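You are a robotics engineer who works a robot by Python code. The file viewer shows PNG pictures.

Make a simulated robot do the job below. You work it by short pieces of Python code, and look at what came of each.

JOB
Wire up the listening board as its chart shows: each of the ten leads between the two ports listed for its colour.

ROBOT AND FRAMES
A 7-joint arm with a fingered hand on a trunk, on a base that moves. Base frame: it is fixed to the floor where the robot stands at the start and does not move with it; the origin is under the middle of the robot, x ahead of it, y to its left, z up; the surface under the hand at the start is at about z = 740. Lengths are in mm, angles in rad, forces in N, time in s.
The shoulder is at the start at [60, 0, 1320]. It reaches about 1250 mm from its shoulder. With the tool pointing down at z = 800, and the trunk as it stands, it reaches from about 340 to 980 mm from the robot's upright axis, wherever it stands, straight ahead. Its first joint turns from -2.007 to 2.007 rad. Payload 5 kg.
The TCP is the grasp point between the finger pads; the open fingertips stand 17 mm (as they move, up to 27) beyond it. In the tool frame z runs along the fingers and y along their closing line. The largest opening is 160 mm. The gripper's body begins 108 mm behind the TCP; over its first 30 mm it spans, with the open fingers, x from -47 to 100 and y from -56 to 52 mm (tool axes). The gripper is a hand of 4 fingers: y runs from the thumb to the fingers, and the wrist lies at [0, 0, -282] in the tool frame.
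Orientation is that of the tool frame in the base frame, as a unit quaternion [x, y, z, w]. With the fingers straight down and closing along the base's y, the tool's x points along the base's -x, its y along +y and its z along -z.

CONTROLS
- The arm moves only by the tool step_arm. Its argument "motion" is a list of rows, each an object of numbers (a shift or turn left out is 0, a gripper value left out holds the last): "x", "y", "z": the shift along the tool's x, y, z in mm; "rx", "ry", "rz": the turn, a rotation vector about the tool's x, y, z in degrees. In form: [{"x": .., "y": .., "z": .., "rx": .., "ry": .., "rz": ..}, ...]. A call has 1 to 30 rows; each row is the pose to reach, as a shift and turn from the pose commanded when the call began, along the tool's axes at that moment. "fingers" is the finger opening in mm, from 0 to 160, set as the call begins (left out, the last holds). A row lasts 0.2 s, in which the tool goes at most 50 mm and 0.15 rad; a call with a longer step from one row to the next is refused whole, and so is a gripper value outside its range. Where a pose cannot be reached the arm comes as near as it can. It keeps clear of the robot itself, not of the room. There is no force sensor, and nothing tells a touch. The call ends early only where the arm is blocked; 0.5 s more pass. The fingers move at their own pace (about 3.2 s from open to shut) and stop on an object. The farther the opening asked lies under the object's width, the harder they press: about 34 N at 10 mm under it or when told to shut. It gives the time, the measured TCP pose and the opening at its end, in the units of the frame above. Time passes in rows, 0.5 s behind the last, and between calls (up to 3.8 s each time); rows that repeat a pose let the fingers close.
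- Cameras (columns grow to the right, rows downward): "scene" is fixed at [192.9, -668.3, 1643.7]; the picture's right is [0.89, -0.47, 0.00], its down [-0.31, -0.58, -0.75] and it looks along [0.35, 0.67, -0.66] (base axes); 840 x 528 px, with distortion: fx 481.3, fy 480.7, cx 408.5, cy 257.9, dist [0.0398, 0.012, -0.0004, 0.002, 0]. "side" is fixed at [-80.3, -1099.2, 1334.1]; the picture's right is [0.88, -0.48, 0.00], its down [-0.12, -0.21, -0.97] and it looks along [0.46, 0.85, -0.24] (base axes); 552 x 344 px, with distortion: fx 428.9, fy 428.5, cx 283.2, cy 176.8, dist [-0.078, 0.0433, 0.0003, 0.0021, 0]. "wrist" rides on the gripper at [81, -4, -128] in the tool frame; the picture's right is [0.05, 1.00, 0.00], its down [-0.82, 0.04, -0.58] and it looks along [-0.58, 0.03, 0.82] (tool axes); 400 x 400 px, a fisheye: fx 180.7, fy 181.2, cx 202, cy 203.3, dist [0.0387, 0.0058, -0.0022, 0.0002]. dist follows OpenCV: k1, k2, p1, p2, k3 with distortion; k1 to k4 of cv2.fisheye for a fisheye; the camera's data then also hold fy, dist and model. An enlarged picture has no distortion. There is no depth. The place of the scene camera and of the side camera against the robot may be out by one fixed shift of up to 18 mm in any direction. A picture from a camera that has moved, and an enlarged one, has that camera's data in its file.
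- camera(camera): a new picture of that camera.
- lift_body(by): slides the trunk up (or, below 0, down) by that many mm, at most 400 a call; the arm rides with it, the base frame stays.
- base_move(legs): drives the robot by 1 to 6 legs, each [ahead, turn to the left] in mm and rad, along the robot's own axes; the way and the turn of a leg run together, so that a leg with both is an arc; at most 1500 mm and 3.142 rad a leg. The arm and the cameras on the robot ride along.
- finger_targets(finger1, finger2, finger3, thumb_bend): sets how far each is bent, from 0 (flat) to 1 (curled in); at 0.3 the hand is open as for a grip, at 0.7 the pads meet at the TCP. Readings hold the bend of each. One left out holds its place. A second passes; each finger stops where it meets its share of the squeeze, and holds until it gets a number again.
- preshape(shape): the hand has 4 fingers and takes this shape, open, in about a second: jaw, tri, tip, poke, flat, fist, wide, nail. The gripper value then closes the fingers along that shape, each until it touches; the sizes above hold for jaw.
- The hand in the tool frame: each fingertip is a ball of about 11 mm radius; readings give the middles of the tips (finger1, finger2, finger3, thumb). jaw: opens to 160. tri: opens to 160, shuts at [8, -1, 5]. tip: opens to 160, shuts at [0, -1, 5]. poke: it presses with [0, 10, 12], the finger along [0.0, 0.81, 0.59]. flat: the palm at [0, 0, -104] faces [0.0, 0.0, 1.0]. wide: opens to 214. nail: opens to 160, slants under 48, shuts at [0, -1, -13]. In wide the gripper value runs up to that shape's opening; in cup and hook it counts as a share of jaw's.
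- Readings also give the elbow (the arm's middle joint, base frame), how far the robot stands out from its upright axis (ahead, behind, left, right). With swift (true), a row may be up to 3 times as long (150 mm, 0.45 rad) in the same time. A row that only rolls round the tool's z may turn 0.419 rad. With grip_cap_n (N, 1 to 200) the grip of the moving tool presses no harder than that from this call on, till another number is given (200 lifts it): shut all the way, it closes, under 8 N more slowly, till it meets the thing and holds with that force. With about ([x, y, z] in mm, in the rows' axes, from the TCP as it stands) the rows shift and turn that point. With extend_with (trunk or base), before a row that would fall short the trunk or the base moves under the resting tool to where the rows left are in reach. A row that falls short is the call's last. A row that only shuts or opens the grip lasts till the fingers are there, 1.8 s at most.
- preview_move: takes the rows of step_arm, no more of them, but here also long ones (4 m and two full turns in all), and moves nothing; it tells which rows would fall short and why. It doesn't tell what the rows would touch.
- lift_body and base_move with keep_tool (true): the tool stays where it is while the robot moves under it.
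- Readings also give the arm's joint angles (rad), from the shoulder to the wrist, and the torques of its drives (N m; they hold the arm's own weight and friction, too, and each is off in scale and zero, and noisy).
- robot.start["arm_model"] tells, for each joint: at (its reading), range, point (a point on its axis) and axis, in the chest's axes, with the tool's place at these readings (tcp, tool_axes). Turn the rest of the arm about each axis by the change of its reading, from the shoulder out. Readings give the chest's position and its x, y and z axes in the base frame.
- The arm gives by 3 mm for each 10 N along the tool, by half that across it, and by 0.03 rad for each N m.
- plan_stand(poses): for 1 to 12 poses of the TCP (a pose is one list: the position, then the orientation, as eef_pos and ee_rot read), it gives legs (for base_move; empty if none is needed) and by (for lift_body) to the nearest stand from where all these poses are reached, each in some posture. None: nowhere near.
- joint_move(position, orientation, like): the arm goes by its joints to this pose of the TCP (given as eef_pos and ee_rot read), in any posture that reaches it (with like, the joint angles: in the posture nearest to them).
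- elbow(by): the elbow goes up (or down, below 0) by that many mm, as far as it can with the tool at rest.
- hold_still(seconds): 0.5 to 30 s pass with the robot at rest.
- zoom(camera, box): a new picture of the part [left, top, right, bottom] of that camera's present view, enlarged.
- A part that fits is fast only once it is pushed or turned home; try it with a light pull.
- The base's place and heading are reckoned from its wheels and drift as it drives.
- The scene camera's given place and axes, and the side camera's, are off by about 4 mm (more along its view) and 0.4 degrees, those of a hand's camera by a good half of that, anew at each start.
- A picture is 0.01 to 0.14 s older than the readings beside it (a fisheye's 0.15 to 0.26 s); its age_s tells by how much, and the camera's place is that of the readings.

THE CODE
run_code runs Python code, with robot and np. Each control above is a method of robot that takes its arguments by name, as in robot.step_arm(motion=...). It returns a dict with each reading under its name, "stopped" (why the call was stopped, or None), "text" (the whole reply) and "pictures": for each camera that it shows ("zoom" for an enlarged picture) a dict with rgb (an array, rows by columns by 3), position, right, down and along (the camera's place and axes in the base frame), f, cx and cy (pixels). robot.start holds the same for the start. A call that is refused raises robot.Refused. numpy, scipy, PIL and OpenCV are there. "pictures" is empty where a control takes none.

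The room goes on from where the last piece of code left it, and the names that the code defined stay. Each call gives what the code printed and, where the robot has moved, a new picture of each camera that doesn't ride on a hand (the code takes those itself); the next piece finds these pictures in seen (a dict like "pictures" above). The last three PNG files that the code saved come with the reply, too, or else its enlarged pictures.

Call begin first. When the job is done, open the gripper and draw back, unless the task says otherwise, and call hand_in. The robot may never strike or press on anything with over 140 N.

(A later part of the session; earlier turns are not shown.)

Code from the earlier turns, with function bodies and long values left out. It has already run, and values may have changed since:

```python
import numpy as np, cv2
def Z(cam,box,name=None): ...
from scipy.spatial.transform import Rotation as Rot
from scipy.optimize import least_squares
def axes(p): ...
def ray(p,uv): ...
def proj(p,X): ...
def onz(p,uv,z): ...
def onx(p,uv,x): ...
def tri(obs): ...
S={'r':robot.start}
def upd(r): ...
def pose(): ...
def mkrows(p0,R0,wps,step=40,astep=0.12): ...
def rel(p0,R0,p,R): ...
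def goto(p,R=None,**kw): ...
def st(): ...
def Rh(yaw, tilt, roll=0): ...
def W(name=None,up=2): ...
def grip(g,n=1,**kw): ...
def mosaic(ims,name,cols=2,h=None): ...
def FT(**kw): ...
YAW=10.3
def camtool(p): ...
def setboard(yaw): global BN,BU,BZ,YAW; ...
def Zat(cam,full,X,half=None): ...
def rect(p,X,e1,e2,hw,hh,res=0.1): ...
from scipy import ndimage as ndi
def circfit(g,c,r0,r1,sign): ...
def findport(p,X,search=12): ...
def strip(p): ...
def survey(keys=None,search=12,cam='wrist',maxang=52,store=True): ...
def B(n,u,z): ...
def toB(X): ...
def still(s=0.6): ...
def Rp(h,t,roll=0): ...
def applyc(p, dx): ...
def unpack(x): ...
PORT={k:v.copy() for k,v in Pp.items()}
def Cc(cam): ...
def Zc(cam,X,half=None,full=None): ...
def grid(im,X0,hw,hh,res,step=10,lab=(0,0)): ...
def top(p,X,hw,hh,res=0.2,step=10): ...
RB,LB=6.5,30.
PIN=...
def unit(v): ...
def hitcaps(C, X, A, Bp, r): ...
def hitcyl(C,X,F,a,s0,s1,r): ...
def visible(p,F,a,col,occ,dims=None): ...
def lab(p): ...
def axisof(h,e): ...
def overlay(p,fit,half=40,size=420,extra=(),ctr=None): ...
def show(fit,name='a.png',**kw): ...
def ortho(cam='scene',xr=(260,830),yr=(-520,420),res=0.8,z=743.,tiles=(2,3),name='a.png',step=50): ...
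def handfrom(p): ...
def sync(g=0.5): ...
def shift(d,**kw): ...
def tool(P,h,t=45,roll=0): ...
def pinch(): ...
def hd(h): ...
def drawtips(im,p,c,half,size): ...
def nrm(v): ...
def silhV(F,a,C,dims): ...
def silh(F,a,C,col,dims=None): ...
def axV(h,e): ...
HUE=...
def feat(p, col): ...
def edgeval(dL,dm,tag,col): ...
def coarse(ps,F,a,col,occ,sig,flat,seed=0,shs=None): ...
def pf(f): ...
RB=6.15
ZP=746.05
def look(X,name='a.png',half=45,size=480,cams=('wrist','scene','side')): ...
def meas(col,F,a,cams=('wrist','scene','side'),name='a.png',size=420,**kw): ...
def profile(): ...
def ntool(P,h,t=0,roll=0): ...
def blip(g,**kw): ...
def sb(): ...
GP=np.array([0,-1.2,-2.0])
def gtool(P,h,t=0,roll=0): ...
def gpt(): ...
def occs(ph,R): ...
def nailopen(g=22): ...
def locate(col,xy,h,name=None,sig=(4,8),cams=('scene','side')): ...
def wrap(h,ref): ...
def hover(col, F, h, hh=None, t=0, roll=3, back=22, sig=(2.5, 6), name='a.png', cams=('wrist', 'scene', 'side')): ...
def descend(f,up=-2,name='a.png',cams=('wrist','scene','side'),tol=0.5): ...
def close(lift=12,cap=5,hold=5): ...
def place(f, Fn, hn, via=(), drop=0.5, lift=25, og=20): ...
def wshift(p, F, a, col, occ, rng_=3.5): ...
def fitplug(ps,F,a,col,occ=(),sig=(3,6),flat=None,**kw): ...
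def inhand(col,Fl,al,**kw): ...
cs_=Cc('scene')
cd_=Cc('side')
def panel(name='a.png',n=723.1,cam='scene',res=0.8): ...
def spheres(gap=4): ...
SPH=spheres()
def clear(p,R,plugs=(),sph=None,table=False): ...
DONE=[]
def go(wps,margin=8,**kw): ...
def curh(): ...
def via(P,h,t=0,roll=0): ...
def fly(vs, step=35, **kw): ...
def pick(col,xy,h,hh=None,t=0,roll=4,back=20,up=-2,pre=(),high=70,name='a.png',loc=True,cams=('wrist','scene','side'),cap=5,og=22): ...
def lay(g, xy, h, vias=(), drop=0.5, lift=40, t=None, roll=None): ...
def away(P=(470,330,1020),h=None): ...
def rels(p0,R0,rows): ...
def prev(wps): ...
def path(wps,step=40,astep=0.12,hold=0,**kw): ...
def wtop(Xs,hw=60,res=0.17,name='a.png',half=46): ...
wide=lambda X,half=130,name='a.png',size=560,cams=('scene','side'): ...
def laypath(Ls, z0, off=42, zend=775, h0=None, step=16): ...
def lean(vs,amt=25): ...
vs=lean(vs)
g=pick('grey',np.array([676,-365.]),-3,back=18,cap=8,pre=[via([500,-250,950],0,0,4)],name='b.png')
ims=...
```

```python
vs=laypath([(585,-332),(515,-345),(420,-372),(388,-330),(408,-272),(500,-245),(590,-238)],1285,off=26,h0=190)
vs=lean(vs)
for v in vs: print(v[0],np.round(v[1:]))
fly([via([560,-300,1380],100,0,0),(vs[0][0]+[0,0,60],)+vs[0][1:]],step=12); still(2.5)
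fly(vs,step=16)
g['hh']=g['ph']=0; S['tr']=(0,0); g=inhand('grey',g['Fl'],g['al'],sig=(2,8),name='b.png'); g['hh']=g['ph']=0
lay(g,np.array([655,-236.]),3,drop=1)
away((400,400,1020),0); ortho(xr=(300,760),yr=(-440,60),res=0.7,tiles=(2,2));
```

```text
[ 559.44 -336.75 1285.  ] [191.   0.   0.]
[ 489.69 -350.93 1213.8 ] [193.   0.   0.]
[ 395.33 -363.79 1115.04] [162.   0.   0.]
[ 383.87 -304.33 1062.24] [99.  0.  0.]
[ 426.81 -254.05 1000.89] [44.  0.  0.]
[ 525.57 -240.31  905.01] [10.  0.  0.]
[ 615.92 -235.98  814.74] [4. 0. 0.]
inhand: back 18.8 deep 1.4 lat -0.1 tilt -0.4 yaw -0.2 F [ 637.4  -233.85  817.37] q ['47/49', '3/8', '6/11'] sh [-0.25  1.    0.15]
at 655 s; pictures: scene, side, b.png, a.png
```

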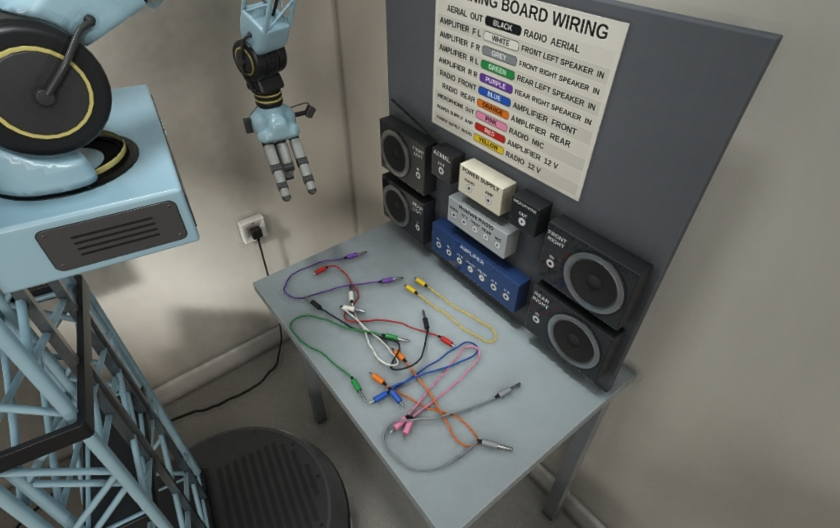

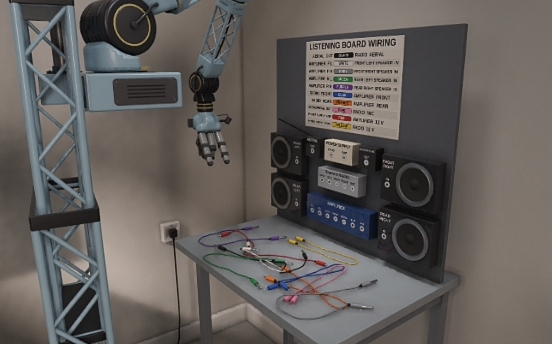

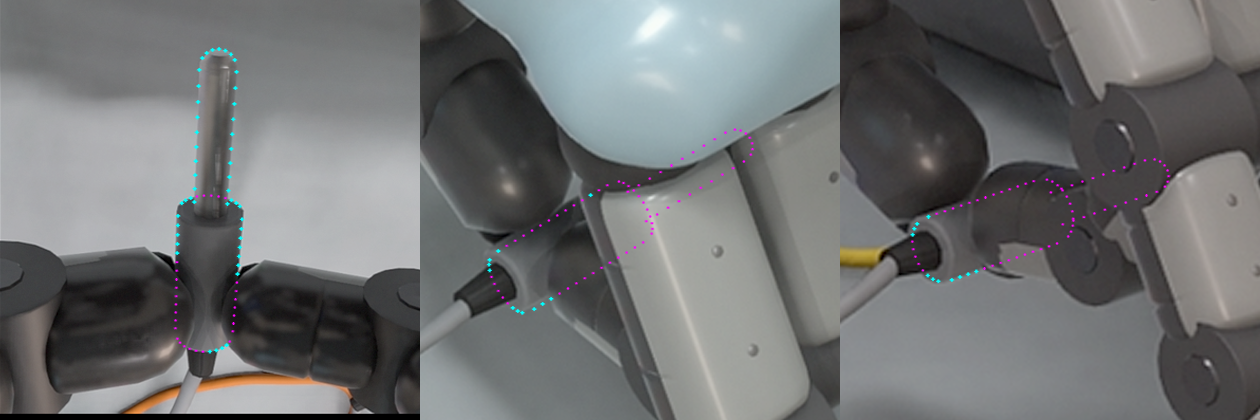

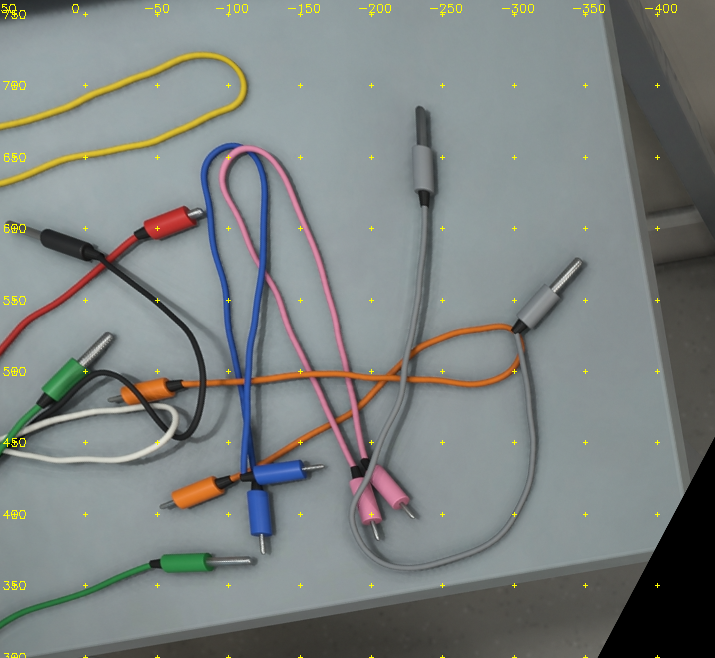

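```python
def firm(cap=11):
    upd(robot.step_arm(motion=[{}],fingers=0,grip_cap_n=cap)); FT(finger1=0,finger3=0); FT(finger1=0,finger3=0); sb()
def tpick(col,xy,h,t=38,roll=8,back=25,up=-0.5,**kw):
    g=pick(col,np.array(xy,float),h,t=t,roll=roll,back=back,up=up,high=kw.pop('high',50),**kw); firm(); still()
    g2=inhand(col,g['Fl'],g['al'],sig=(1,3),name=kw.get('name','a.png'),cams=kw.get('cams',('wrist','scene','side'))); g2['hh']=g['hh']; g2['ph']=g['ph']; return g2
def holdpose(g,F,roll,a=None):
    # tool pose that puts the held plug's front at F along a, with this roll
    a=BN if a is None else a; R=Rp(YAW,g['tilt'],roll); v=R.apply(g['al']); ax=np.cross(v,a); R=Rot.from_rotvec(ax/max(np.linalg.norm(ax),1e-9)*np.arcsin(np.linalg.norm(ax)))*R
    return F-R.apply(g['Fl']),R
def rolls(g,k,rs=(0,10,20,30,40,50,60,70,80)):
    for r in rs:
        p,R=holdpose(g,PORT[k],r); c=clear(p,R,DONE,table=True); sp=SPH[SPH[:,4]>=2]; c2=clear(p,R,DONE,sp,table=True); p2,_=holdpose(g,PORT[k]-BN*(PIN[g['col']][1]+3),r)
        n=[int(visible(c_,PORT[k]-BN*(PIN[g['col']][1]+3),BN,g['col'],occs(p2,R)).sum()) for c_ in (cs_,cd_)]
        print('%d: %.1f %s | %.1f %s | vis %s'%(r,*c,*c2,n))
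g=tpick('grey',(657,-236),0,pre=[via([520,-150,950],0,20,0)]); rolls(g,'aFR')
```

```text
grey F [ 654.1  -236.93  746.04] h 2.9 e 0.0 q ['54/70', '23/68'] sh [] sd [0.21 0.12 0.1  0.31 0.17]
grey F [ 654.28 -235.47  746.05] h -0.3 e 0.0 q ['26/45', '8/9', '1/8'] sh [0.86 0.56 0.13] sd [0.3  0.46 0.1  0.74 0.17]
Traceback (most recent call last):
  File "code72", line 16, in <module>
    g=tpick('grey',(657,-236),0,pre=[via([520,-150,950],0,20,0)]); rolls(g,'aFR')
  File "code72", line 5, in tpick
    g=pick(col,np.array(xy,float),h,t=t,roll=roll,back=back,up=up,high=kw.pop('high',50),**kw); firm(); still()
  File "code37", line 58, in pick
    if n<0.6*m or m<25: show(f,name); raise RuntimeError('poor fit')
                                      ^^^^^^^^^^^^^^^^^^^^^^^^^^^^^^
RuntimeError: poor fit
at 663 s; pictures: scene, side, a.png
```

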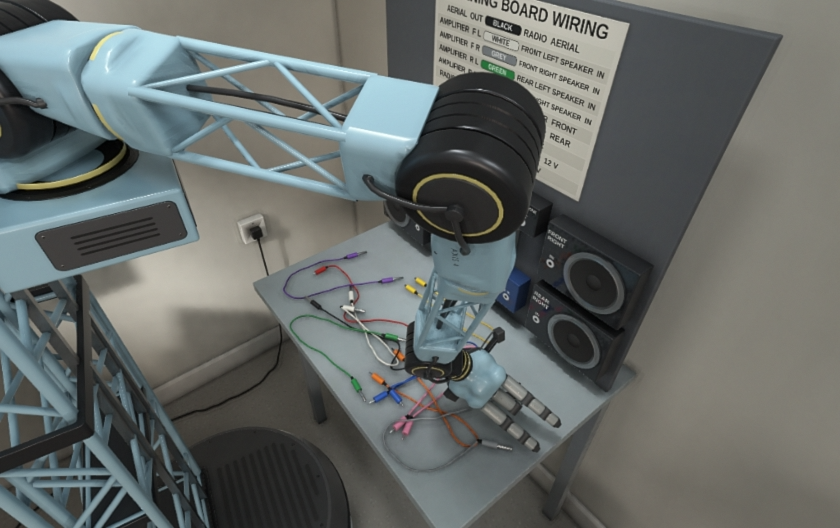

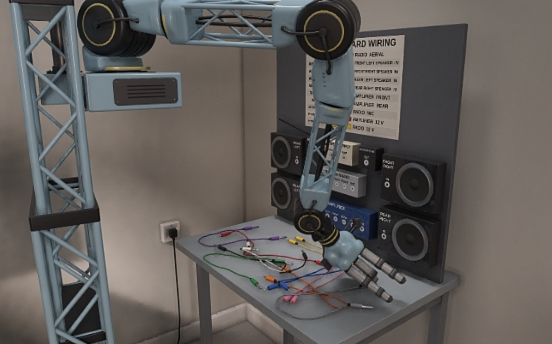

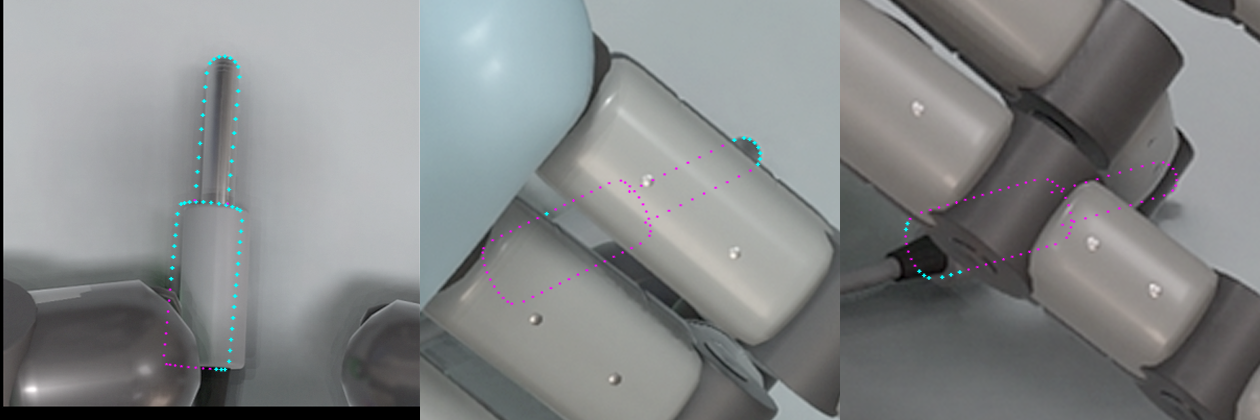

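```python
_silh0=silhV
def silhV(F,a,C,dims):
    X,Nn,t=_silh0(F,a,C,dims); F=F[:,None,:]; a=a[:,None,:]; v=C-F; e2=nrm(np.cross(a,v)); ss=np.linspace(-32,-39,5); r=(3.55+(ss+30)*0.11)[None,:,None]; Xs=[X];Ns=[Nn]
    for sg in (-1,1): Y=F+a*ss[None,:,None]+sg*e2*r; Xs.append(Y); Ns.append(np.broadcast_to(sg*e2,Y.shape))
    return np.concatenate(Xs,1),np.concatenate(Ns,1),np.r_[t,[4]*10]
def visible(p,F,a,col,occ,dims=None):
    C=p['position']; X,Nn,tag=silh(F,a,C,col,dims); rp,lp=PIN[col] if dims is None else dims[2:]
    ok=np.ones(len(X),bool)
    ok&=~((tag>=2)&hitcyl(C,X,F,a,-LB-0.5,0.6,RB+0.6))
    ok&=~((tag<=1)&(hitcyl(C,X,F,a,1.0,lp,rp+0.6)|hitcyl(C,X,F,a,-LB-40,-LB-1,3.9)))
    for A,Bp,r in p.get('occ',occ): ok&=~hitcaps(C,X,A,Bp,r)
    ok&=~((X@BN>723.1-0.8)&(X[:,2]>800))
    uv=proj(p,X); H,Wd=p['rgb'].shape[:2]; ok&=(uv[:,0]>4)&(uv[:,1]>4)&(uv[:,0]<Wd-4)&(uv[:,1]<H-4)
    return ok
def edgeval(dL,dm,tag,col):
    e=np.abs(dL); e=np.where(tag==4,np.maximum(dL,0),e)
    if col in HUE: return np.where(tag<=1,np.maximum(-dm,0)*1.0,e*0.7)
    if col=='black': return np.where(tag<=1,np.maximum(dL,-0.3*dL),e)
    return np.where(tag<=1,e*2.0,e)
def meas(col,F,a,cams=('wrist','scene','side'),name='a.png',size=420,old=(),locp=None,**kw):
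    F=np.array(F,float); c=F-a*(LB+8-PIN[col][1])/2; ps=[]; ph,R=handfrom(Cc('wrist')); oc=occs(ph,R)
    for cam in cams:
        full=Cc(cam); half=None
        if cam=='wrist': half=max(33.4,(LB+PIN[col][1]+24)/2/np.linalg.norm(c-full['position'])*full['f'])
        p=Zc(cam,c,half=half,full=full); p['occ']=oc
        if cam=='wrist' and locp is not None: p=applyc(p,locp); p['loc']=True
        ps.append(p)
    f=fitplug(ps+list(old),F,a,col,occ=oc,**kw)
    if cams[0]=='wrist':
        ph,R=handfrom(f['ps'][0]); f['hand']=(ph,R); f['Fl']=R.inv().apply(f['F']-ph); f['al']=R.inv().apply(f['a'])
    if name: show(f,name,size=size)
    return f
def hover(col,F,h,hh=None,t=0,roll=3,back=22,sig=(2.5,6),name='a.png',cams=('wrist','scene','side'),old=()):
    if hh is None: hh=h
    G=F-hd(h)*back; upv=Rp(hh,0,roll).apply([0,0,-1])
    go([gtool(G+upv*22-hd(hh)*(10 if t>20 else 0),hh,t,roll)]); still(); sync(0.7)
    f=meas(col,F,hd(h),flat=ZP,sig=(1,2) if old else sig,name=name,cams=('wrist',) if old else cams,old=old); pf(f)
    S['cmd']=(f['hand'][0],S['cmd'][1]); f['h']=wrap(f['h'],h); f['hh']=hh+f['h']-h; f['t']=t; f['roll']=roll; f['back']=back; f['old']=old
    return f
def descend(f,up=-2,name='a.png',cams=('wrist','scene','side'),tol=0.7):
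    col=f['col']; G=f['F']-hd(f['h'])*f['back']+[0,0,up]; pT,R=gtool(G,f['hh'],f['t'],f['roll']); off=np.zeros(3); old=f['old']; out=''
    for dz in (4,0,0):
        go([(pT+off+[0,0,dz],R)],step=8); still(); g=meas(col,f['F'],f['a'],flat=ZP,sig=None,name=None,cams=('wrist',) if old else cams,old=old)
        Gm=g['hand'][0]+g['hand'][1].apply(GP); e=Gm-(g['F']-hd(f['h'])*f['back']+[0,0,up+dz]); out+=' %s %s'%(np.round(e,1),g['q'][0])
        if dz==0 and (np.abs(e).max()<tol or e[2]>2): break
        off=off-np.clip(e,-3,3)*(1 if dz else 0.8)
    print('descend',out)
    if name: show(g,name)
    return g
def pick(col,xy,h,hh=None,t=0,roll=4,back=20,up=-2,pre=(),high=70,name='a.png',loc=True,cams=('wrist','scene','side'),cap=5,og=22,lc=('scene','side')):
    nailopen(og); old=()
    if hh is None: hh=h
    if loc:
        f=locate(col,xy,h,cams=lc); pf(f); hn=wrap(f['h'],h); F=f['F']; old=f['ps']
        if np.linalg.norm(F[:2]-xy[:2])>12 or abs(hn-h)>20: show(f,name or 'a.png'); raise RuntimeError('plug not where expected')
        hh+=hn-h; h=hn
    else: F=np.r_[xy[:2],ZP]
    fly(list(pre)+[via(F-hd(h)*back+[0,0,high],hh,t,roll)])
    f=hover(col,F,h,hh,t,roll,back,name=None,cams=cams,old=old)
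    n,m=map(int,f['q'][0].split('/'))
    if n<0.6*m or m<25: show(f,name or 'a.png'); raise RuntimeError('poor fit')
    g=descend(f,up,name=None,cams=cams); close(cap=cap); still(); S['h']=f['hh']
    g=inhand(col,g['Fl'],g['al'],sig=(1.5,4),name=name,cams=cams); g['hh']=f['hh']; g['ph']=f['h']
    if g['F'][2]<ZP+4: raise RuntimeError('not lifted')
    return g
def sb(): r=S['r']; print('t',r['t'],r['bend'],np.round(np.array(r['fingertips'])[:,1:]).astype(int).tolist())
fly([via([600,-200,850],0,38,8),via([520,0,950],0,30,0)]); still(); sync(1)
g=tpick('grey',(654,-237),3); rolls(g,'aFR')
```

```text
grey F [ 654.25 -236.91  746.04] h 2.7 e 0.0 q ['48/80', '54/77'] sh [] sd [0.19 0.13 0.09 0.3  0.16]
grey F [ 654.27 -236.81  746.04] h 2.4 e -0.0 q ['58/80', '52/80', '52/77'] sh [0.06 1.27 0.07] sd [0.19 0.14 0.09 0.15 0.15]
descend  [ 1.  -1.   1.1] 69/83 [ 1.  -0.4  0.8] 68/82 [0.5 0.1 0.6] 69/84
t 676.7 [0.1, 0.74, 0.09, 0.59] [[116, -9], [11, -10], [116, -8], [-17, -15]]
inhand: back 25.9 deep -1.3 lat -0.7 tilt 37.5 yaw 1.7 F [ 654.66 -236.95  757.74] q ['47/61', '16/16', '17/17'] sh [-1.25  0.43 -0.59]
t 679.8 [0.05, 0.74, 0.01, 0.59] [[121, -13], [12, -11], [125, -15], [-17, -15]]
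inhand: back 25.9 deep -2.7 lat -3.2 tilt 36.1 yaw 4.4 F [ 654.61 -235.75  756.98] q ['37/66', '16/16', '15/15'] sh [-1.43  0.45 -0.43]
0: -10.1 f1 | -10.1 f1 | vis [10, 15]
10: -10.1 f1 | -10.1 f1 | vis [7, 17]
20: -10.1 f1 | -10.1 f1 | vis [8, 28]
30: -10.1 f1 | -10.1 f1 | vis [15, 51]
40: 1.7 f1 | 1.7 f1 | vis [24, 61]
50: -1.8 f1 | -1.8 f1 | vis [23, 67]
60: 18.2 f1 | 18.2 f1 | vis [39, 69]
70: 8.1 f1 | 8.1 f1 | vis [65, 71]
80: -0.9 f1 | -0.9 f1 | vis [68, 75]
at 680 s; pictures: scene, side, a.png
```

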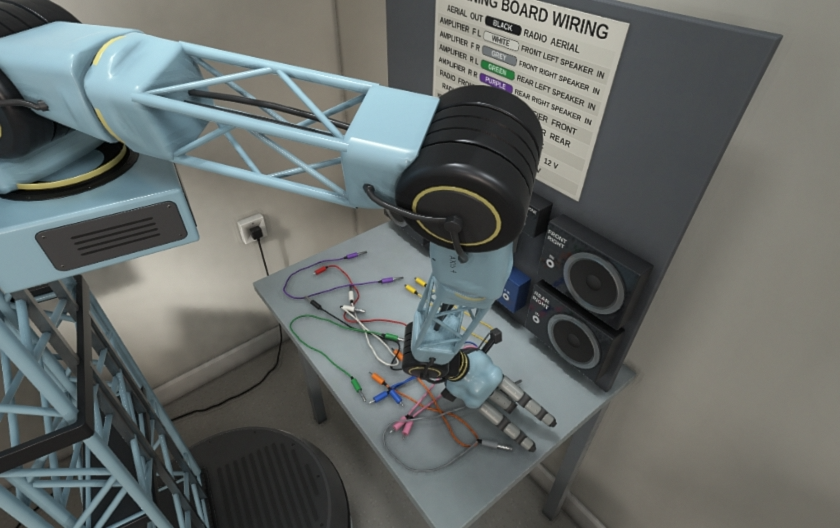

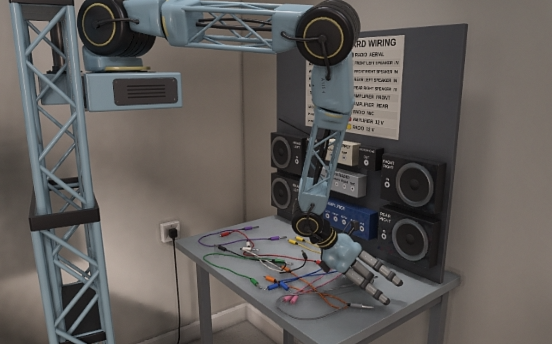

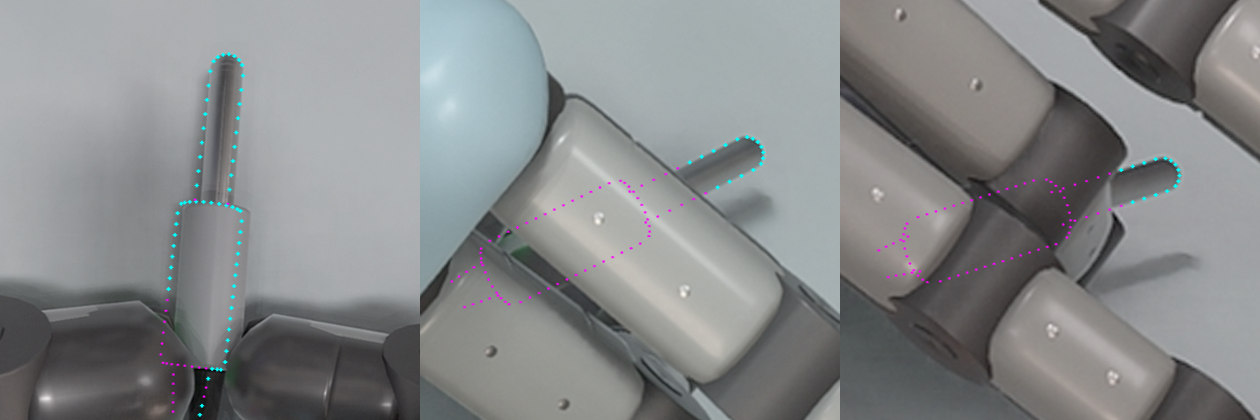

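```python
import inspect
PRI={}
def _fit0(ps,F,a,col,occ=(),ranges=(1.5,1.0,0.7,0.5),flat=None,freedims=False,shiftsig=0.8,sig=None):
    F=np.array(F,float); a=unit(a)
    nw=[i for i,p in enumerate(ps) if p.get('cam')=='wrist' and not p.get('loc')] if (len(ps)>1 or flat is not None) else []
    x=np.concatenate([F,[np.arctan2(a[1],a[0]),np.arcsin(a[2])],[RB,LB,*PIN[col]],np.zeros(3*len(nw))]); xi=x.copy()
    def cam(i,x):
        if i in nw:
            j=nw.index(i); q=dict(ps[i]); q['position']=q['position']+x[9+3*j:12+3*j]; return q
        return ps[i]
    for p in ps: feat(p,col)
    if PRI: ph0,R0=handfrom(ps[0]); Ri=R0.inv().as_matrix()
    free=[0,1,2,3,4]+([5,6,7,8] if freedims else [])+list(range(9,len(x)))
    for rg in ranges:
        F=x[:3]; a=axisof(x[3],x[4]); ms=[]
        for i in range(len(ps)):
            p=cam(i,x); X,Nn,tag=silh(F,a,p['position'],col,x[5:9]); ok=visible(p,F,a,col,occ,x[5:9])
            uv=proj(p,X); n2=nrm(proj(p,X+0.1*Nn)-uv)
            sc=p['f']/((F-p['position'])@p['along']); t=np.arange(-rg*sc*1.3-3,rg*sc*1.3+3.01,0.25)
            xs=uv[:,0,None]+n2[:,0,None]*t; ys=uv[:,1,None]+n2[:,1,None]*t
            V=np.stack([ndi.map_coordinates(p['feat'][...,c],[ys,xs],order=1,mode='nearest') for c in range(2)],-1)
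            V[...,0]=np.exp(V[...,0]); V[...,0]/=V[...,0].mean(1,keepdims=True)
            G=ndi.gaussian_filter1d(V,3,axis=1,order=1)*4; g=edgeval(G[...,0],G[...,1],tag[:,None],col)
            gw=g*np.exp(-0.5*(t/(rg*sc))**2); gw[:,:8]=0; gw[:,-8:]=0
            k=gw.argmax(1); ii=np.arange(len(k))
            for _ in range(6):
                k=np.clip(k+(g[ii,np.minimum(k+1,len(t)-1)]>g[ii,k]).astype(int)-(g[ii,k-1]>g[ii,k]).astype(int),1,len(t)-2)
            gs=g[ii,k]; ok&=gs>0.015
            ms.append((uv+n2*t[k][:,None],n2,np.clip(gs/0.07,0.3,1)*ok*(1.0 if p.get('cam')=='wrist' else 0.7),sc,tag))
        def er(x):
            a=axisof(x[3],x[4]); r=[]
            for i,(m,n2,wgt,sc,tag) in enumerate(ms):
                p=cam(i,x); X,_,_=silh(x[:3],a,p['position'],col,x[5:9]); r.append(((proj(p,X)-m)*n2).sum(1)/sc)
            return np.concatenate(r)
        def pr(x):
            r=[x[9:]/shiftsig,(x[5:9]-xi[5:9])/np.array([1,1,0.5,3]),(x[:3]-xi[:3])/5,(x[3:5]-xi[3:5])/0.2]
            if flat is not None: r.append([(x[2]-flat)/0.1,x[4]/0.003])
            if PRI:
                Fl=Ri@(x[:3]-ph0-(x[9:12] if 0 in nw else 0))-GP; al=Ri@axisof(x[3],x[4]); c=Fl-al*(Fl@al); up=unit(np.cross([0,1,0],al)); up=up*np.sign(-up[2])
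                r.append([(c[1]+0.4)/0.25,(c@up-PRI['deep'])/PRI['sd']])
            return np.concatenate(r)
        w0=np.concatenate([m[2] for m in ms])
        for it in range(4):
            e=er(x); wt=w0/(1+(e/(0.35*rg))**2)/0.35
            fn=lambda y: np.concatenate([er(y)*wt,pr(y)]); r0=fn(x); J=np.stack([(fn(x+np.eye(len(x))[j]*1e-4)-r0)/1e-4 for j in free],1)
            x[free]=x[free]-np.linalg.lstsq(J,r0,rcond=None)[0]
    F=x[:3]; a=axisof(x[3],x[4]); e=np.abs(er(x)).reshape(len(ps),-1); q=['%d/%d'%((e[i][m[2]>0]<0.3).sum(),(m[2]>0).sum()) for i,m in enumerate(ms)]
    cov=np.linalg.inv(J.T@J)
    return dict(F=F,a=a,h=np.degrees(x[3]),e=np.degrees(x[4]),dims=x[5:9],sh=x[9:],q=q,ps=[cam(i,x) for i in range(len(ps))],col=col,occ=occ,tip=F+a*x[8],sd=np.sqrt(np.diag(cov))[:5]*[1,1,1,57,57])
def inhand(col,Fl,al,deep=-0.5,dsd=1.2,quiet=False,**kw):
    ph,R=handfrom(Cc('wrist')) if kw.get('locp') is None else handfrom(applyc(Cc('wrist'),kw['locp']))
    Fl=np.array(Fl,float); al=unit(al); PRI.update(deep=deep,sd=dsd)
    try: f=meas(col,ph+R.apply(Fl),R.apply(al),**kw)
    finally: PRI.clear()
    a=f['al']; d=f['Fl']-GP; up=unit(np.cross([0,1,0],a)); up=up*np.sign(-up[2]); c=d-a*(d@a)
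    f['tilt']=np.degrees(np.arctan2(a[2],abs(a[0]))); f['back']=d@a; f['deep']=c@up
    f['txt']='back %.1f deep %.1f lat %.1f tilt %.1f yaw %.1f q %s'%(d@a,c@up,c[1],f['tilt'],np.degrees(np.arcsin(a[1])),' '.join(f['q']))
    if not quiet: print('inhand:',f['txt'],'F',f['F'])
    return f
al=np.array([np.cos(np.radians(37)),0,np.sin(np.radians(37))]); g=inhand('grey',GP+al*26+[0,-0.4,1],al,sig=None,name=None)
def pre(g,k,roll,stand=30): return holdpose(g,PORT[k]-BN*(PIN[g['col']][1]+stand),roll)
def topre(g,k,roll,vias,stand=30):
    fly(vias,step=20); go([pre(g,k,roll,stand+45)],step=20); go([pre(g,k,roll,stand)],step=15); S['tr']=(g['tilt'],roll); S['h']=YAW; still(); sync(1)
topre(g,'aFR',60,[via([600,-245,850],3,38,8),via([500,-255,1060],5,38,20),via([560,-170,1000],10,38,45)])
g=inhand('grey',g['Fl'],g['al'],sig=(1.5,3),name='a.png'); st()
```

```text
inhand: back 26.0 deep -1.2 lat -0.5 tilt 37.8 yaw 1.2 q 48/63 9/13 7/17 F [ 657.08 -237.04  758.09]
inhand: back 25.9 deep -0.7 lat -0.5 tilt 31.4 yaw -0.0 q 48/60 18/22 33/64 F [687.93 -85.74 844.67]
t 691.5 p [665.5, -93.6, 846.2] gap 126.3 bend [0.05, 0.74, 0.01, 0.59] tips [[29.5, 121.0, -12.7], [-0.2, 10.4, -11.1], [-29.0, 124.0, -13.4], [0.0, -17.4, -14.7]] q [0.202, 1.592, 0.3, 1.897, 0.536, -1.592, 0.227] elbow [552.9, -86.8, 1390.0]
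at 692 s; pictures: scene, side, a.png
```

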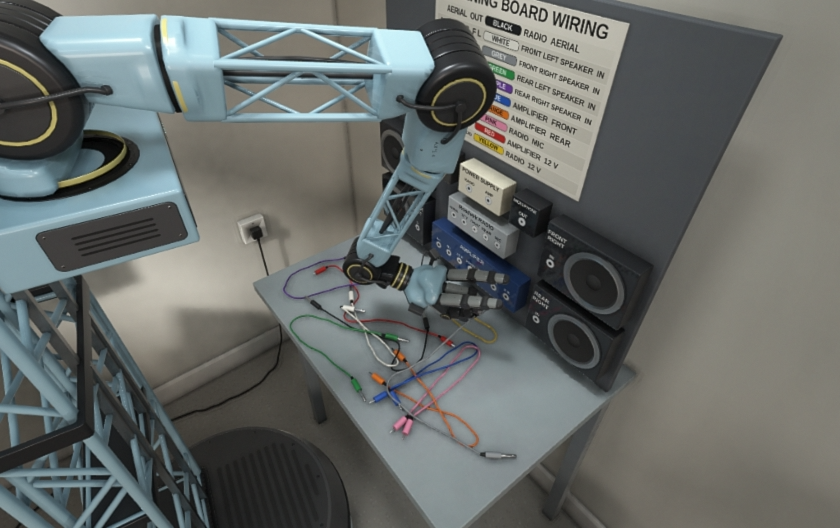

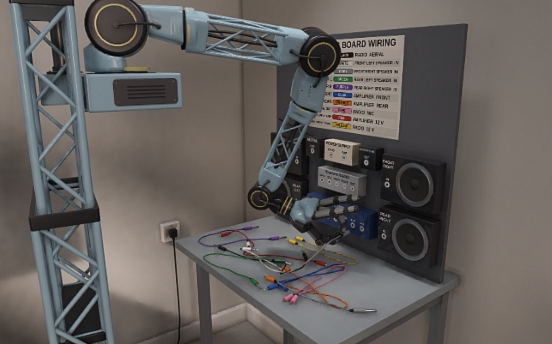

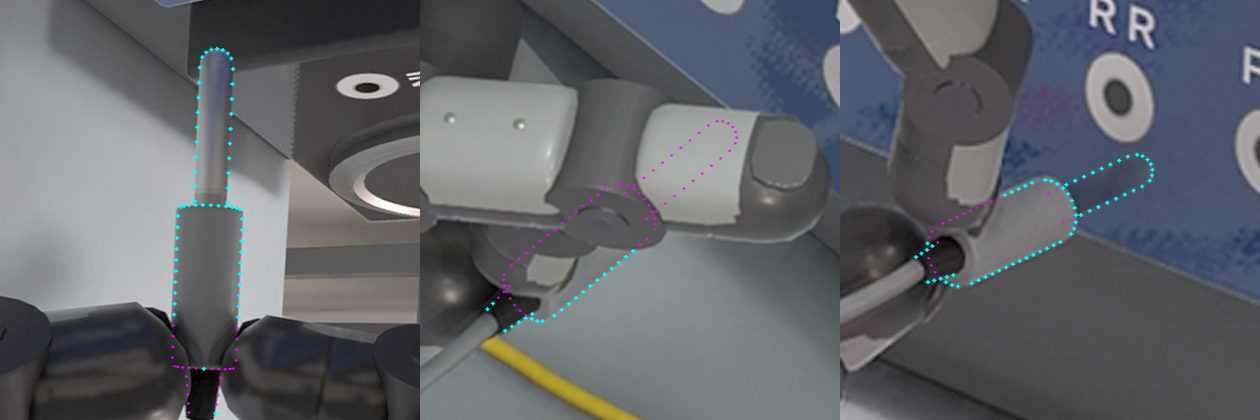

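```python
def locw(k,nmax=4,skip=()):
    full=Cc('wrist'); obs=[]; cache=[]; ph,R=handfrom(full); oc=occs(ph,R)
    for kk in sorted(PORT,key=lambda j:np.linalg.norm(PORT[j]-PORT[k])):
        X=PORT[kk]; d=unit(X-full['position'])
        if kk in DONE or kk in skip or np.linalg.norm(X-PORT[k])>170 or d@full['along']<0.62 or d@BN<0.17: continue
        ring=X+np.array([10*(BU*np.cos(t)+BZ*np.sin(t)) for t in np.arange(6)*1.047])
        if any(hitcaps(full['position'],ring,*o).any() for o in oc): continue
        p=Zc('wrist',X,full=full); f=findport(p,X,6)
        if f['eh']<0.2 and f['eo']<0.25 and 8<f['ro']<9.6 and np.linalg.norm(f['Xh']-f['Xo'])<1.2 and f['score']>30: obs.append((kk,p,f['uv']))
        if len(obs)>=nmax: break
    if not obs: return None,[]
    def rs(dx): return np.concatenate([(proj(applyc(p,dx),PORT[kk])-uv)*np.linalg.norm(PORT[kk]-p['position'])/p['f']/0.08 for kk,p,uv in obs]+[dx[:3]/0.9,dx[3:]/0.0018])
    s=least_squares(rs,np.zeros(6),x_scale=[1,1,1,.002,.002,.002]); return s.x,[o[0] for o in obs]+[round(float(np.abs(s.fun[:-6]).max()*0.08),2)]
def atport(g,k,name='a.png',sig=(1,2.5),size=420,uselp=True):
    lp,info=locw(k,skip=(k,) if (PORT[k]-(S['cmd'][0]+S['cmd'][1].apply(g['Fl'])))@BN<PIN[g['col']][1]+5 else ()) if uselp else (None,[])
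    f=inhand(g['col'],g['Fl'],g['al'],deep=g['deep'],dsd=1.0,sig=sig,name=None,locp=lp,quiet=True)
    t=toB(f['tip']-PORT[k]); Fb=toB(f['F']-PORT[k]); ab=toB(f['a']); f['tb']=t; f['Fb']=Fb
    print('tip',t,'front',Fb,'dir u %.1f z %.1f |'%(np.degrees(ab[1]),np.degrees(ab[2])),f['txt'],info)
    if name: show(f,name,size=size,extra=[PORT[k]],half=45 if PIN[g['col']][1]>20 else 36)
    return f
go([pre(g,'aFR',70,25)],step=10); S['tr']=(g['tilt'],70); still(); sync(0.7)
g=atport(g,'aFR',size=520); print(clear(*holdpose(g,PORT['aFR'],70),DONE))
```

```text
tip [-25.62  -0.56   0.08] front [-55.31  -0.97  -0.16] dir u 0.8 z 0.5 | back 26.0 deep -1.2 lat -0.4 tilt 31.0 yaw 0.0 q 45/59 33/62 38/64 ['aFR', 'aRR', 'RRs', 0.04]
(np.float64(-0.6564682712001968), 'cam')
at 693 s; pictures: scene, side, a.png
```

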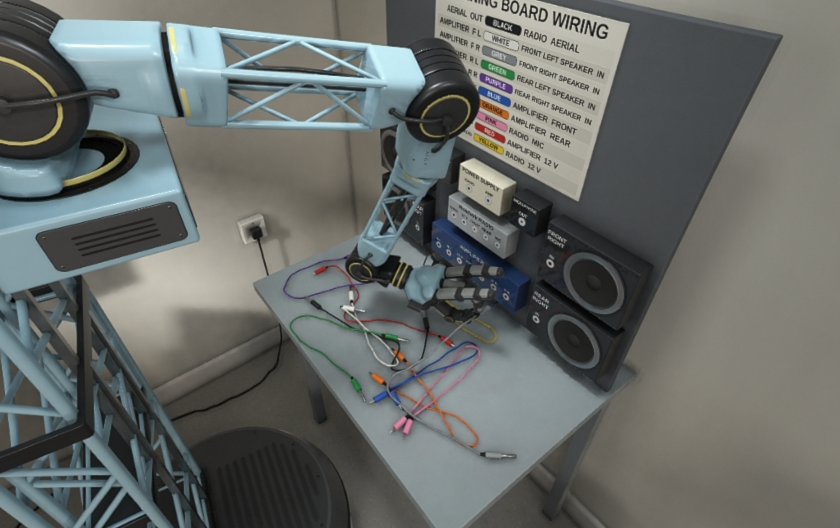

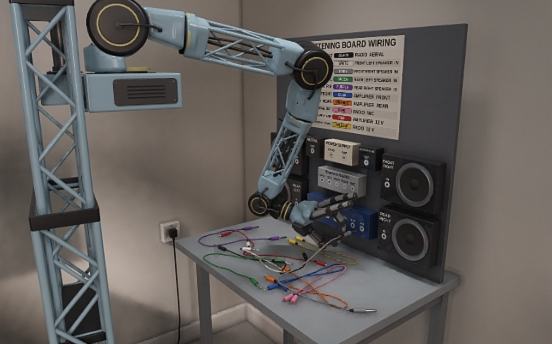

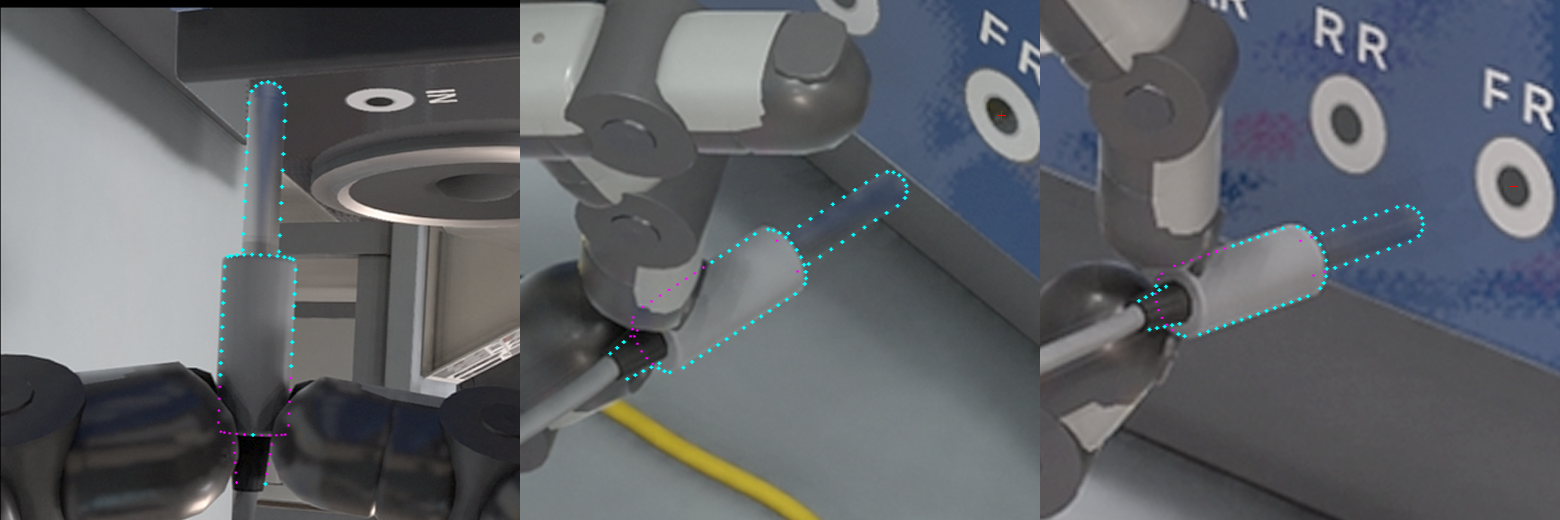

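```python
def servo(g,k,depth,gain=1.0,rot=True,step=6,margin=0):
    # bring the tip on the port's axis, 'depth' mm inside; all from the measured plug pose
    p,R=S['cmd']; T=PORT[k]+BN*depth; tip=g['tip']; dR=Rot.identity()
    if rot:
        ax=np.cross(g['a'],BN); dR=Rot.from_rotvec(ax*gain)
    d=T-tip; d=BN*(d@BN)+gain*(d-BN*(d@BN))
    tipc=p+R.apply(g['Fl']+g['al']*PIN[g['col']][1])
    go([(tipc+d+dR.apply(p-tipc),dR*R)],step=step,margin=margin); still()
k='aFR'
servo(g,k,-2.5); g=atport(g,k,name=None)
servo(g,k,-1.5,gain=0.8); g=atport(g,k,name='a.png')
if np.abs(g['tb'][1:]).max()<1.0:
    servo(g,k,12,gain=0.6,rot=False,step=3); g=atport(g,k,name='b.png'); print(S['r']['joint torques'])
```

```text
tip [-1.78 -1.27  1.42] front [-31.48  -1.13   1.35] dir u -0.3 z 0.1 | back 26.0 deep -1.0 lat -0.5 tilt 31.0 yaw 0.0 q 42/62 46/63 45/61 ['aRR', 'aR', 0.02]
tip [-0.71  0.22  0.58] front [-30.41   0.13   0.51] dir u 0.2 z 0.1 | back 26.0 deep -1.2 lat -0.5 tilt 31.1 yaw -0.0 q 43/61 45/62 47/63 ['aRR', 'aR', 0.01]
tip [10.85  0.25 -0.09] front [-18.85   0.5   -0.1 ] dir u -0.5 z 0.0 | back 25.8 deep -1.1 lat -0.5 tilt 31.7 yaw 0.2 q 32/48 35/51 37/53 ['aRR', 'aR', 0.02]
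[-0.6, -41.29, 4.93, 0.2, -0.87, -2.13, 0.08]
at 698 s; pictures: scene, side, a.png, b.png
```

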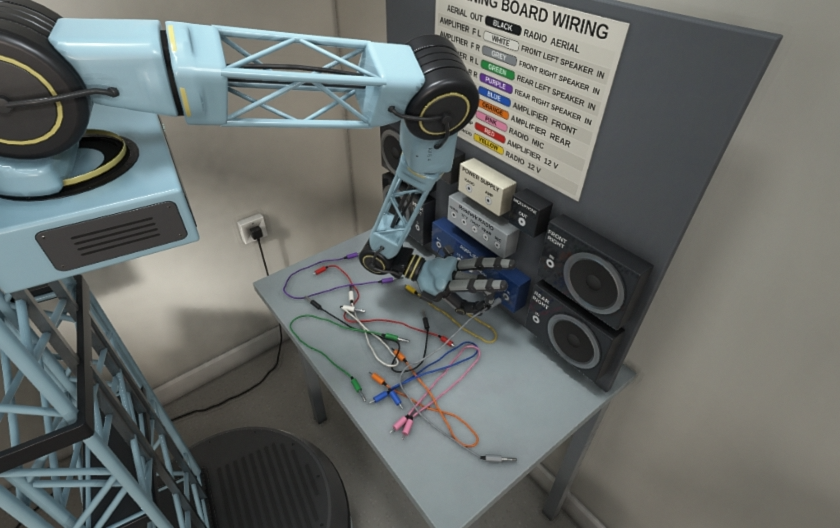

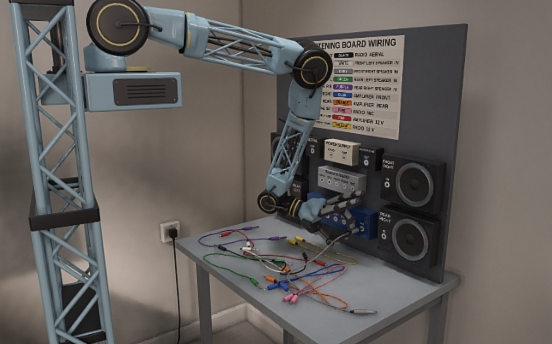

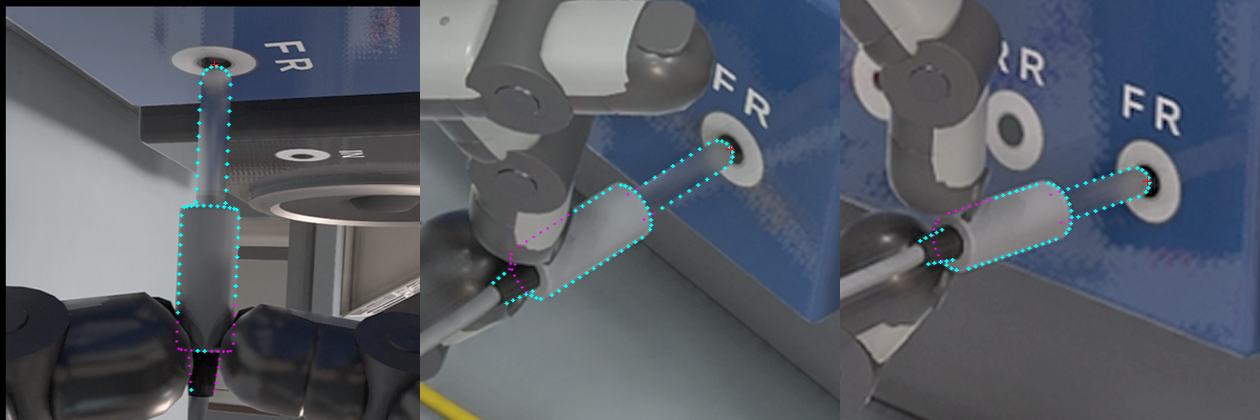

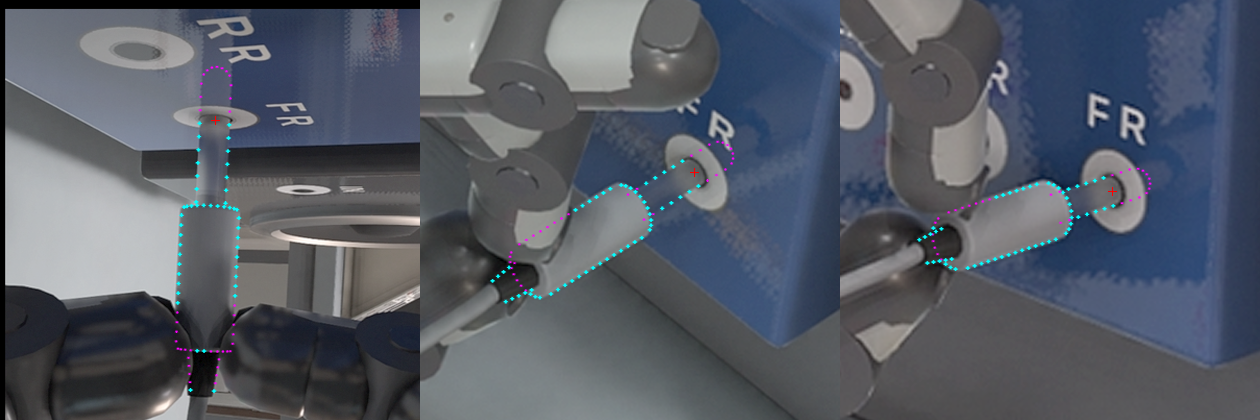

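```python
def pivot(g,dt):
    p,R=S['cmd']; c=p+R.apply(GP); R2=R*Rot.from_euler('y',dt,degrees=True); go([(c-R2.apply(GP),R2)],margin=0,astep=0.03); still()
    Q=Rot.from_euler('y',-dt,degrees=True); g=dict(g); g['Fl']=GP+Q.apply(g['Fl']-GP); g['al']=Q.apply(g['al']); return g
servo(g,k,18,gain=0.5,rot=False,step=3); g=atport(g,k,name=None)
g=pivot(g,9); g=atport(g,k,name=None,sig=(1,4))
print(clear(*holdpose(g,PORT[k],70),DONE))
servo(g,k,27,gain=0.5,rot=False,step=3,margin=-1); g=atport(g,k,name='a.png'); print(S['r']['joint torques'],toB(g['hand'][0]-S['cmd'][0]))
```

```text
tip [19.37  0.5  -0.07] front [-10.32  -0.07  -0.31] dir u 1.1 z 0.5 | back 26.7 deep -2.4 lat -0.4 tilt 30.0 yaw 0.1 q 21/41 17/41 23/49 ['aR', 0.0]
tip [11.62  0.1  -0.08] front [-18.07  -0.35  -0.85] dir u 0.9 z 1.5 | back 18.1 deep -2.6 lat -0.5 tilt 38.5 yaw 1.1 q 33/43 39/51 34/52 ['aRR', 'aR', 0.02]
(np.float64(8.071219273122512), 'f1')
tip [27.7   2.05  0.28] front [-1.94  0.15 -0.02] dir u 3.7 z 0.6 | back 19.4 deep -2.0 lat -0.4 tilt 36.2 yaw -0.6 q 14/29 13/32 15/34 ['aRR', 'aR', 0.03]
[-0.51, -41.07, 3.42, -0.87, -0.5, -2.18, 0.21] [ 0.1  -1.02  1.6 ]
at 704 s; pictures: scene, side, a.png
```

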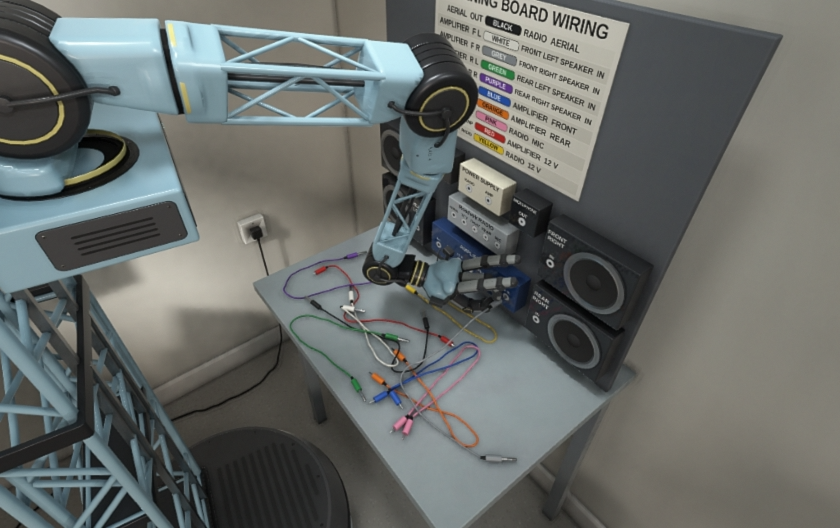

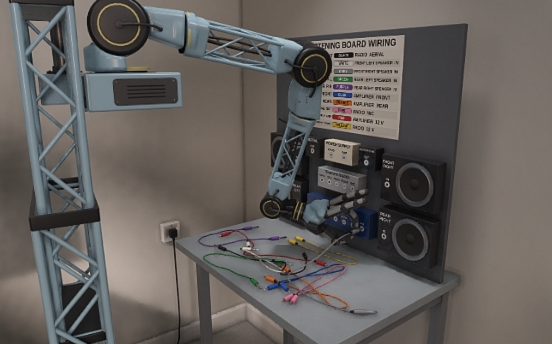

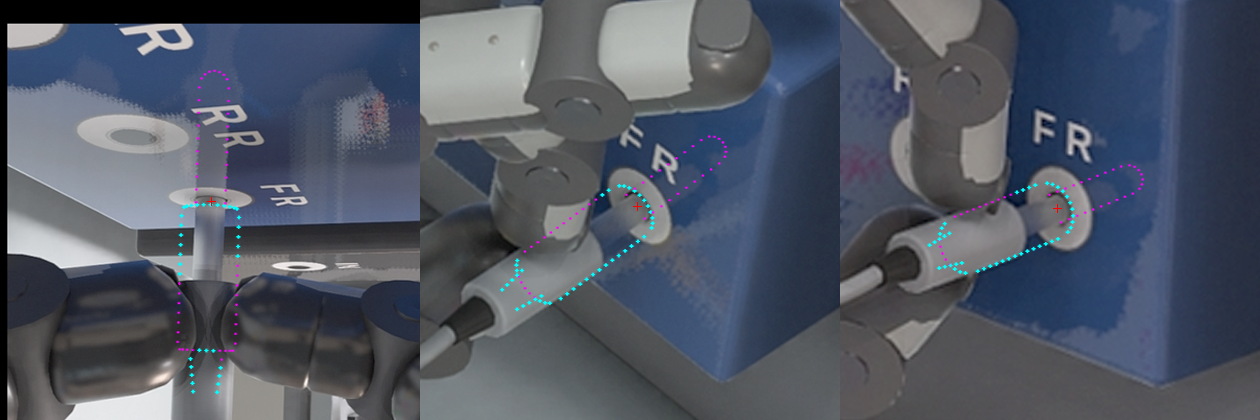

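```python
def seat(col,k,depth=None,name='a.png',cams=('wrist','scene','side'),size=420,sig=None):
    # the plug on the port's axis: search only the depth, then fit freely
    lp=PIN[col][1]; ph,R=handfrom(Cc('wrist')); oc=occs(ph,R); ps=[]
    for cam in cams:
        full=Cc(cam); c=PORT[k]-BN*25
        p=Zc(cam,c,half=max(33.4,42/np.linalg.norm(c-full['position'])*full['f']) if cam=='wrist' else None,full=full); p['occ']=oc; ps.append(p)
    gs=np.arange(-1,lp+4,0.25); sc=np.zeros(len(gs)); FF=PORT[k]-BN*gs[:,None]
    for p in ps:
        s=p['f']/((PORT[k]-p['position'])@p['along']); Fb=cv2.GaussianBlur(feat(p,col),(0,0),max(0.6,0.4*s)); X,Nn,tag=silhV(FF,np.tile(BN,(len(gs),1)),p['position'],(RB,LB,*PIN[col]))
        ok=np.array([visible(p,F,BN,col,oc) for F in FF[::8]]).repeat(8,0)[:len(gs)]&(tag!=2)&(tag!=3)
        def samp(Y):
            uv=proj(p,Y.reshape(-1,3)).astype(np.float32).reshape(len(gs),-1,2); return cv2.remap(Fb,uv[...,0],uv[...,1],cv2.INTER_LINEAR,borderMode=cv2.BORDER_REPLICATE)
        d=samp(X+Nn*0.8)-samp(X-Nn*0.8); sc+=((np.tanh(edgeval(d[...,0],d[...,1],tag[None],col)/0.4)-0.35)*ok*np.where(tag==0,0.3,1)).sum(1)
    F=FF[sc.argmax()]; f=fitplug(ps,F,BN,col,occ=oc,sig=sig); f['Fb']=toB(f['F']-PORT[k]); ab=np.degrees(toB(f['a'])); s=''
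    if cams[0]=='wrist':
        f['hand']=ph,R=handfrom(f['ps'][0]); f['G']=toB(ph+R.apply(GP)-PORT[k]); s='grip %s'%f['G']; f['Fl']=R.inv().apply(f['F']-ph); f['al']=R.inv().apply(f['a'])
    print('seat: gap0 %.1f front'%gs[sc.argmax()],f['Fb'],'dir %.1f %.1f'%(ab[1],ab[2]),' '.join(f['q']),s)
    if name: show(f,name,size=size,extra=[PORT[k]],half=36,ctr=PORT[k]-BN*25)
    return f
f=seat('grey',k,name=None)
grip(9,1,grip_cap_n=200); sb()
shift(-BN*20,step=4); still(); f=seat('grey',k,name='a.png',size=520)
```

```text
seat: gap0 16.5 front [-16.87  -0.24  -0.75] dir 1.1 0.1 38/50 22/50 35/51 grip [-20.46   0.68   0.27]
t 705.4 [0.03, 0.73, 0.01, 0.59] [[124, -14], [15, -12], [124, -13], [-18, -14]]
seat: gap0 17.0 front [-17.49  -0.47  -0.53] dir 1.9 0.6 42/53 33/50 35/55 grip [-40.22   1.98   1.08]
at 707 s; pictures: scene, side, a.png
```

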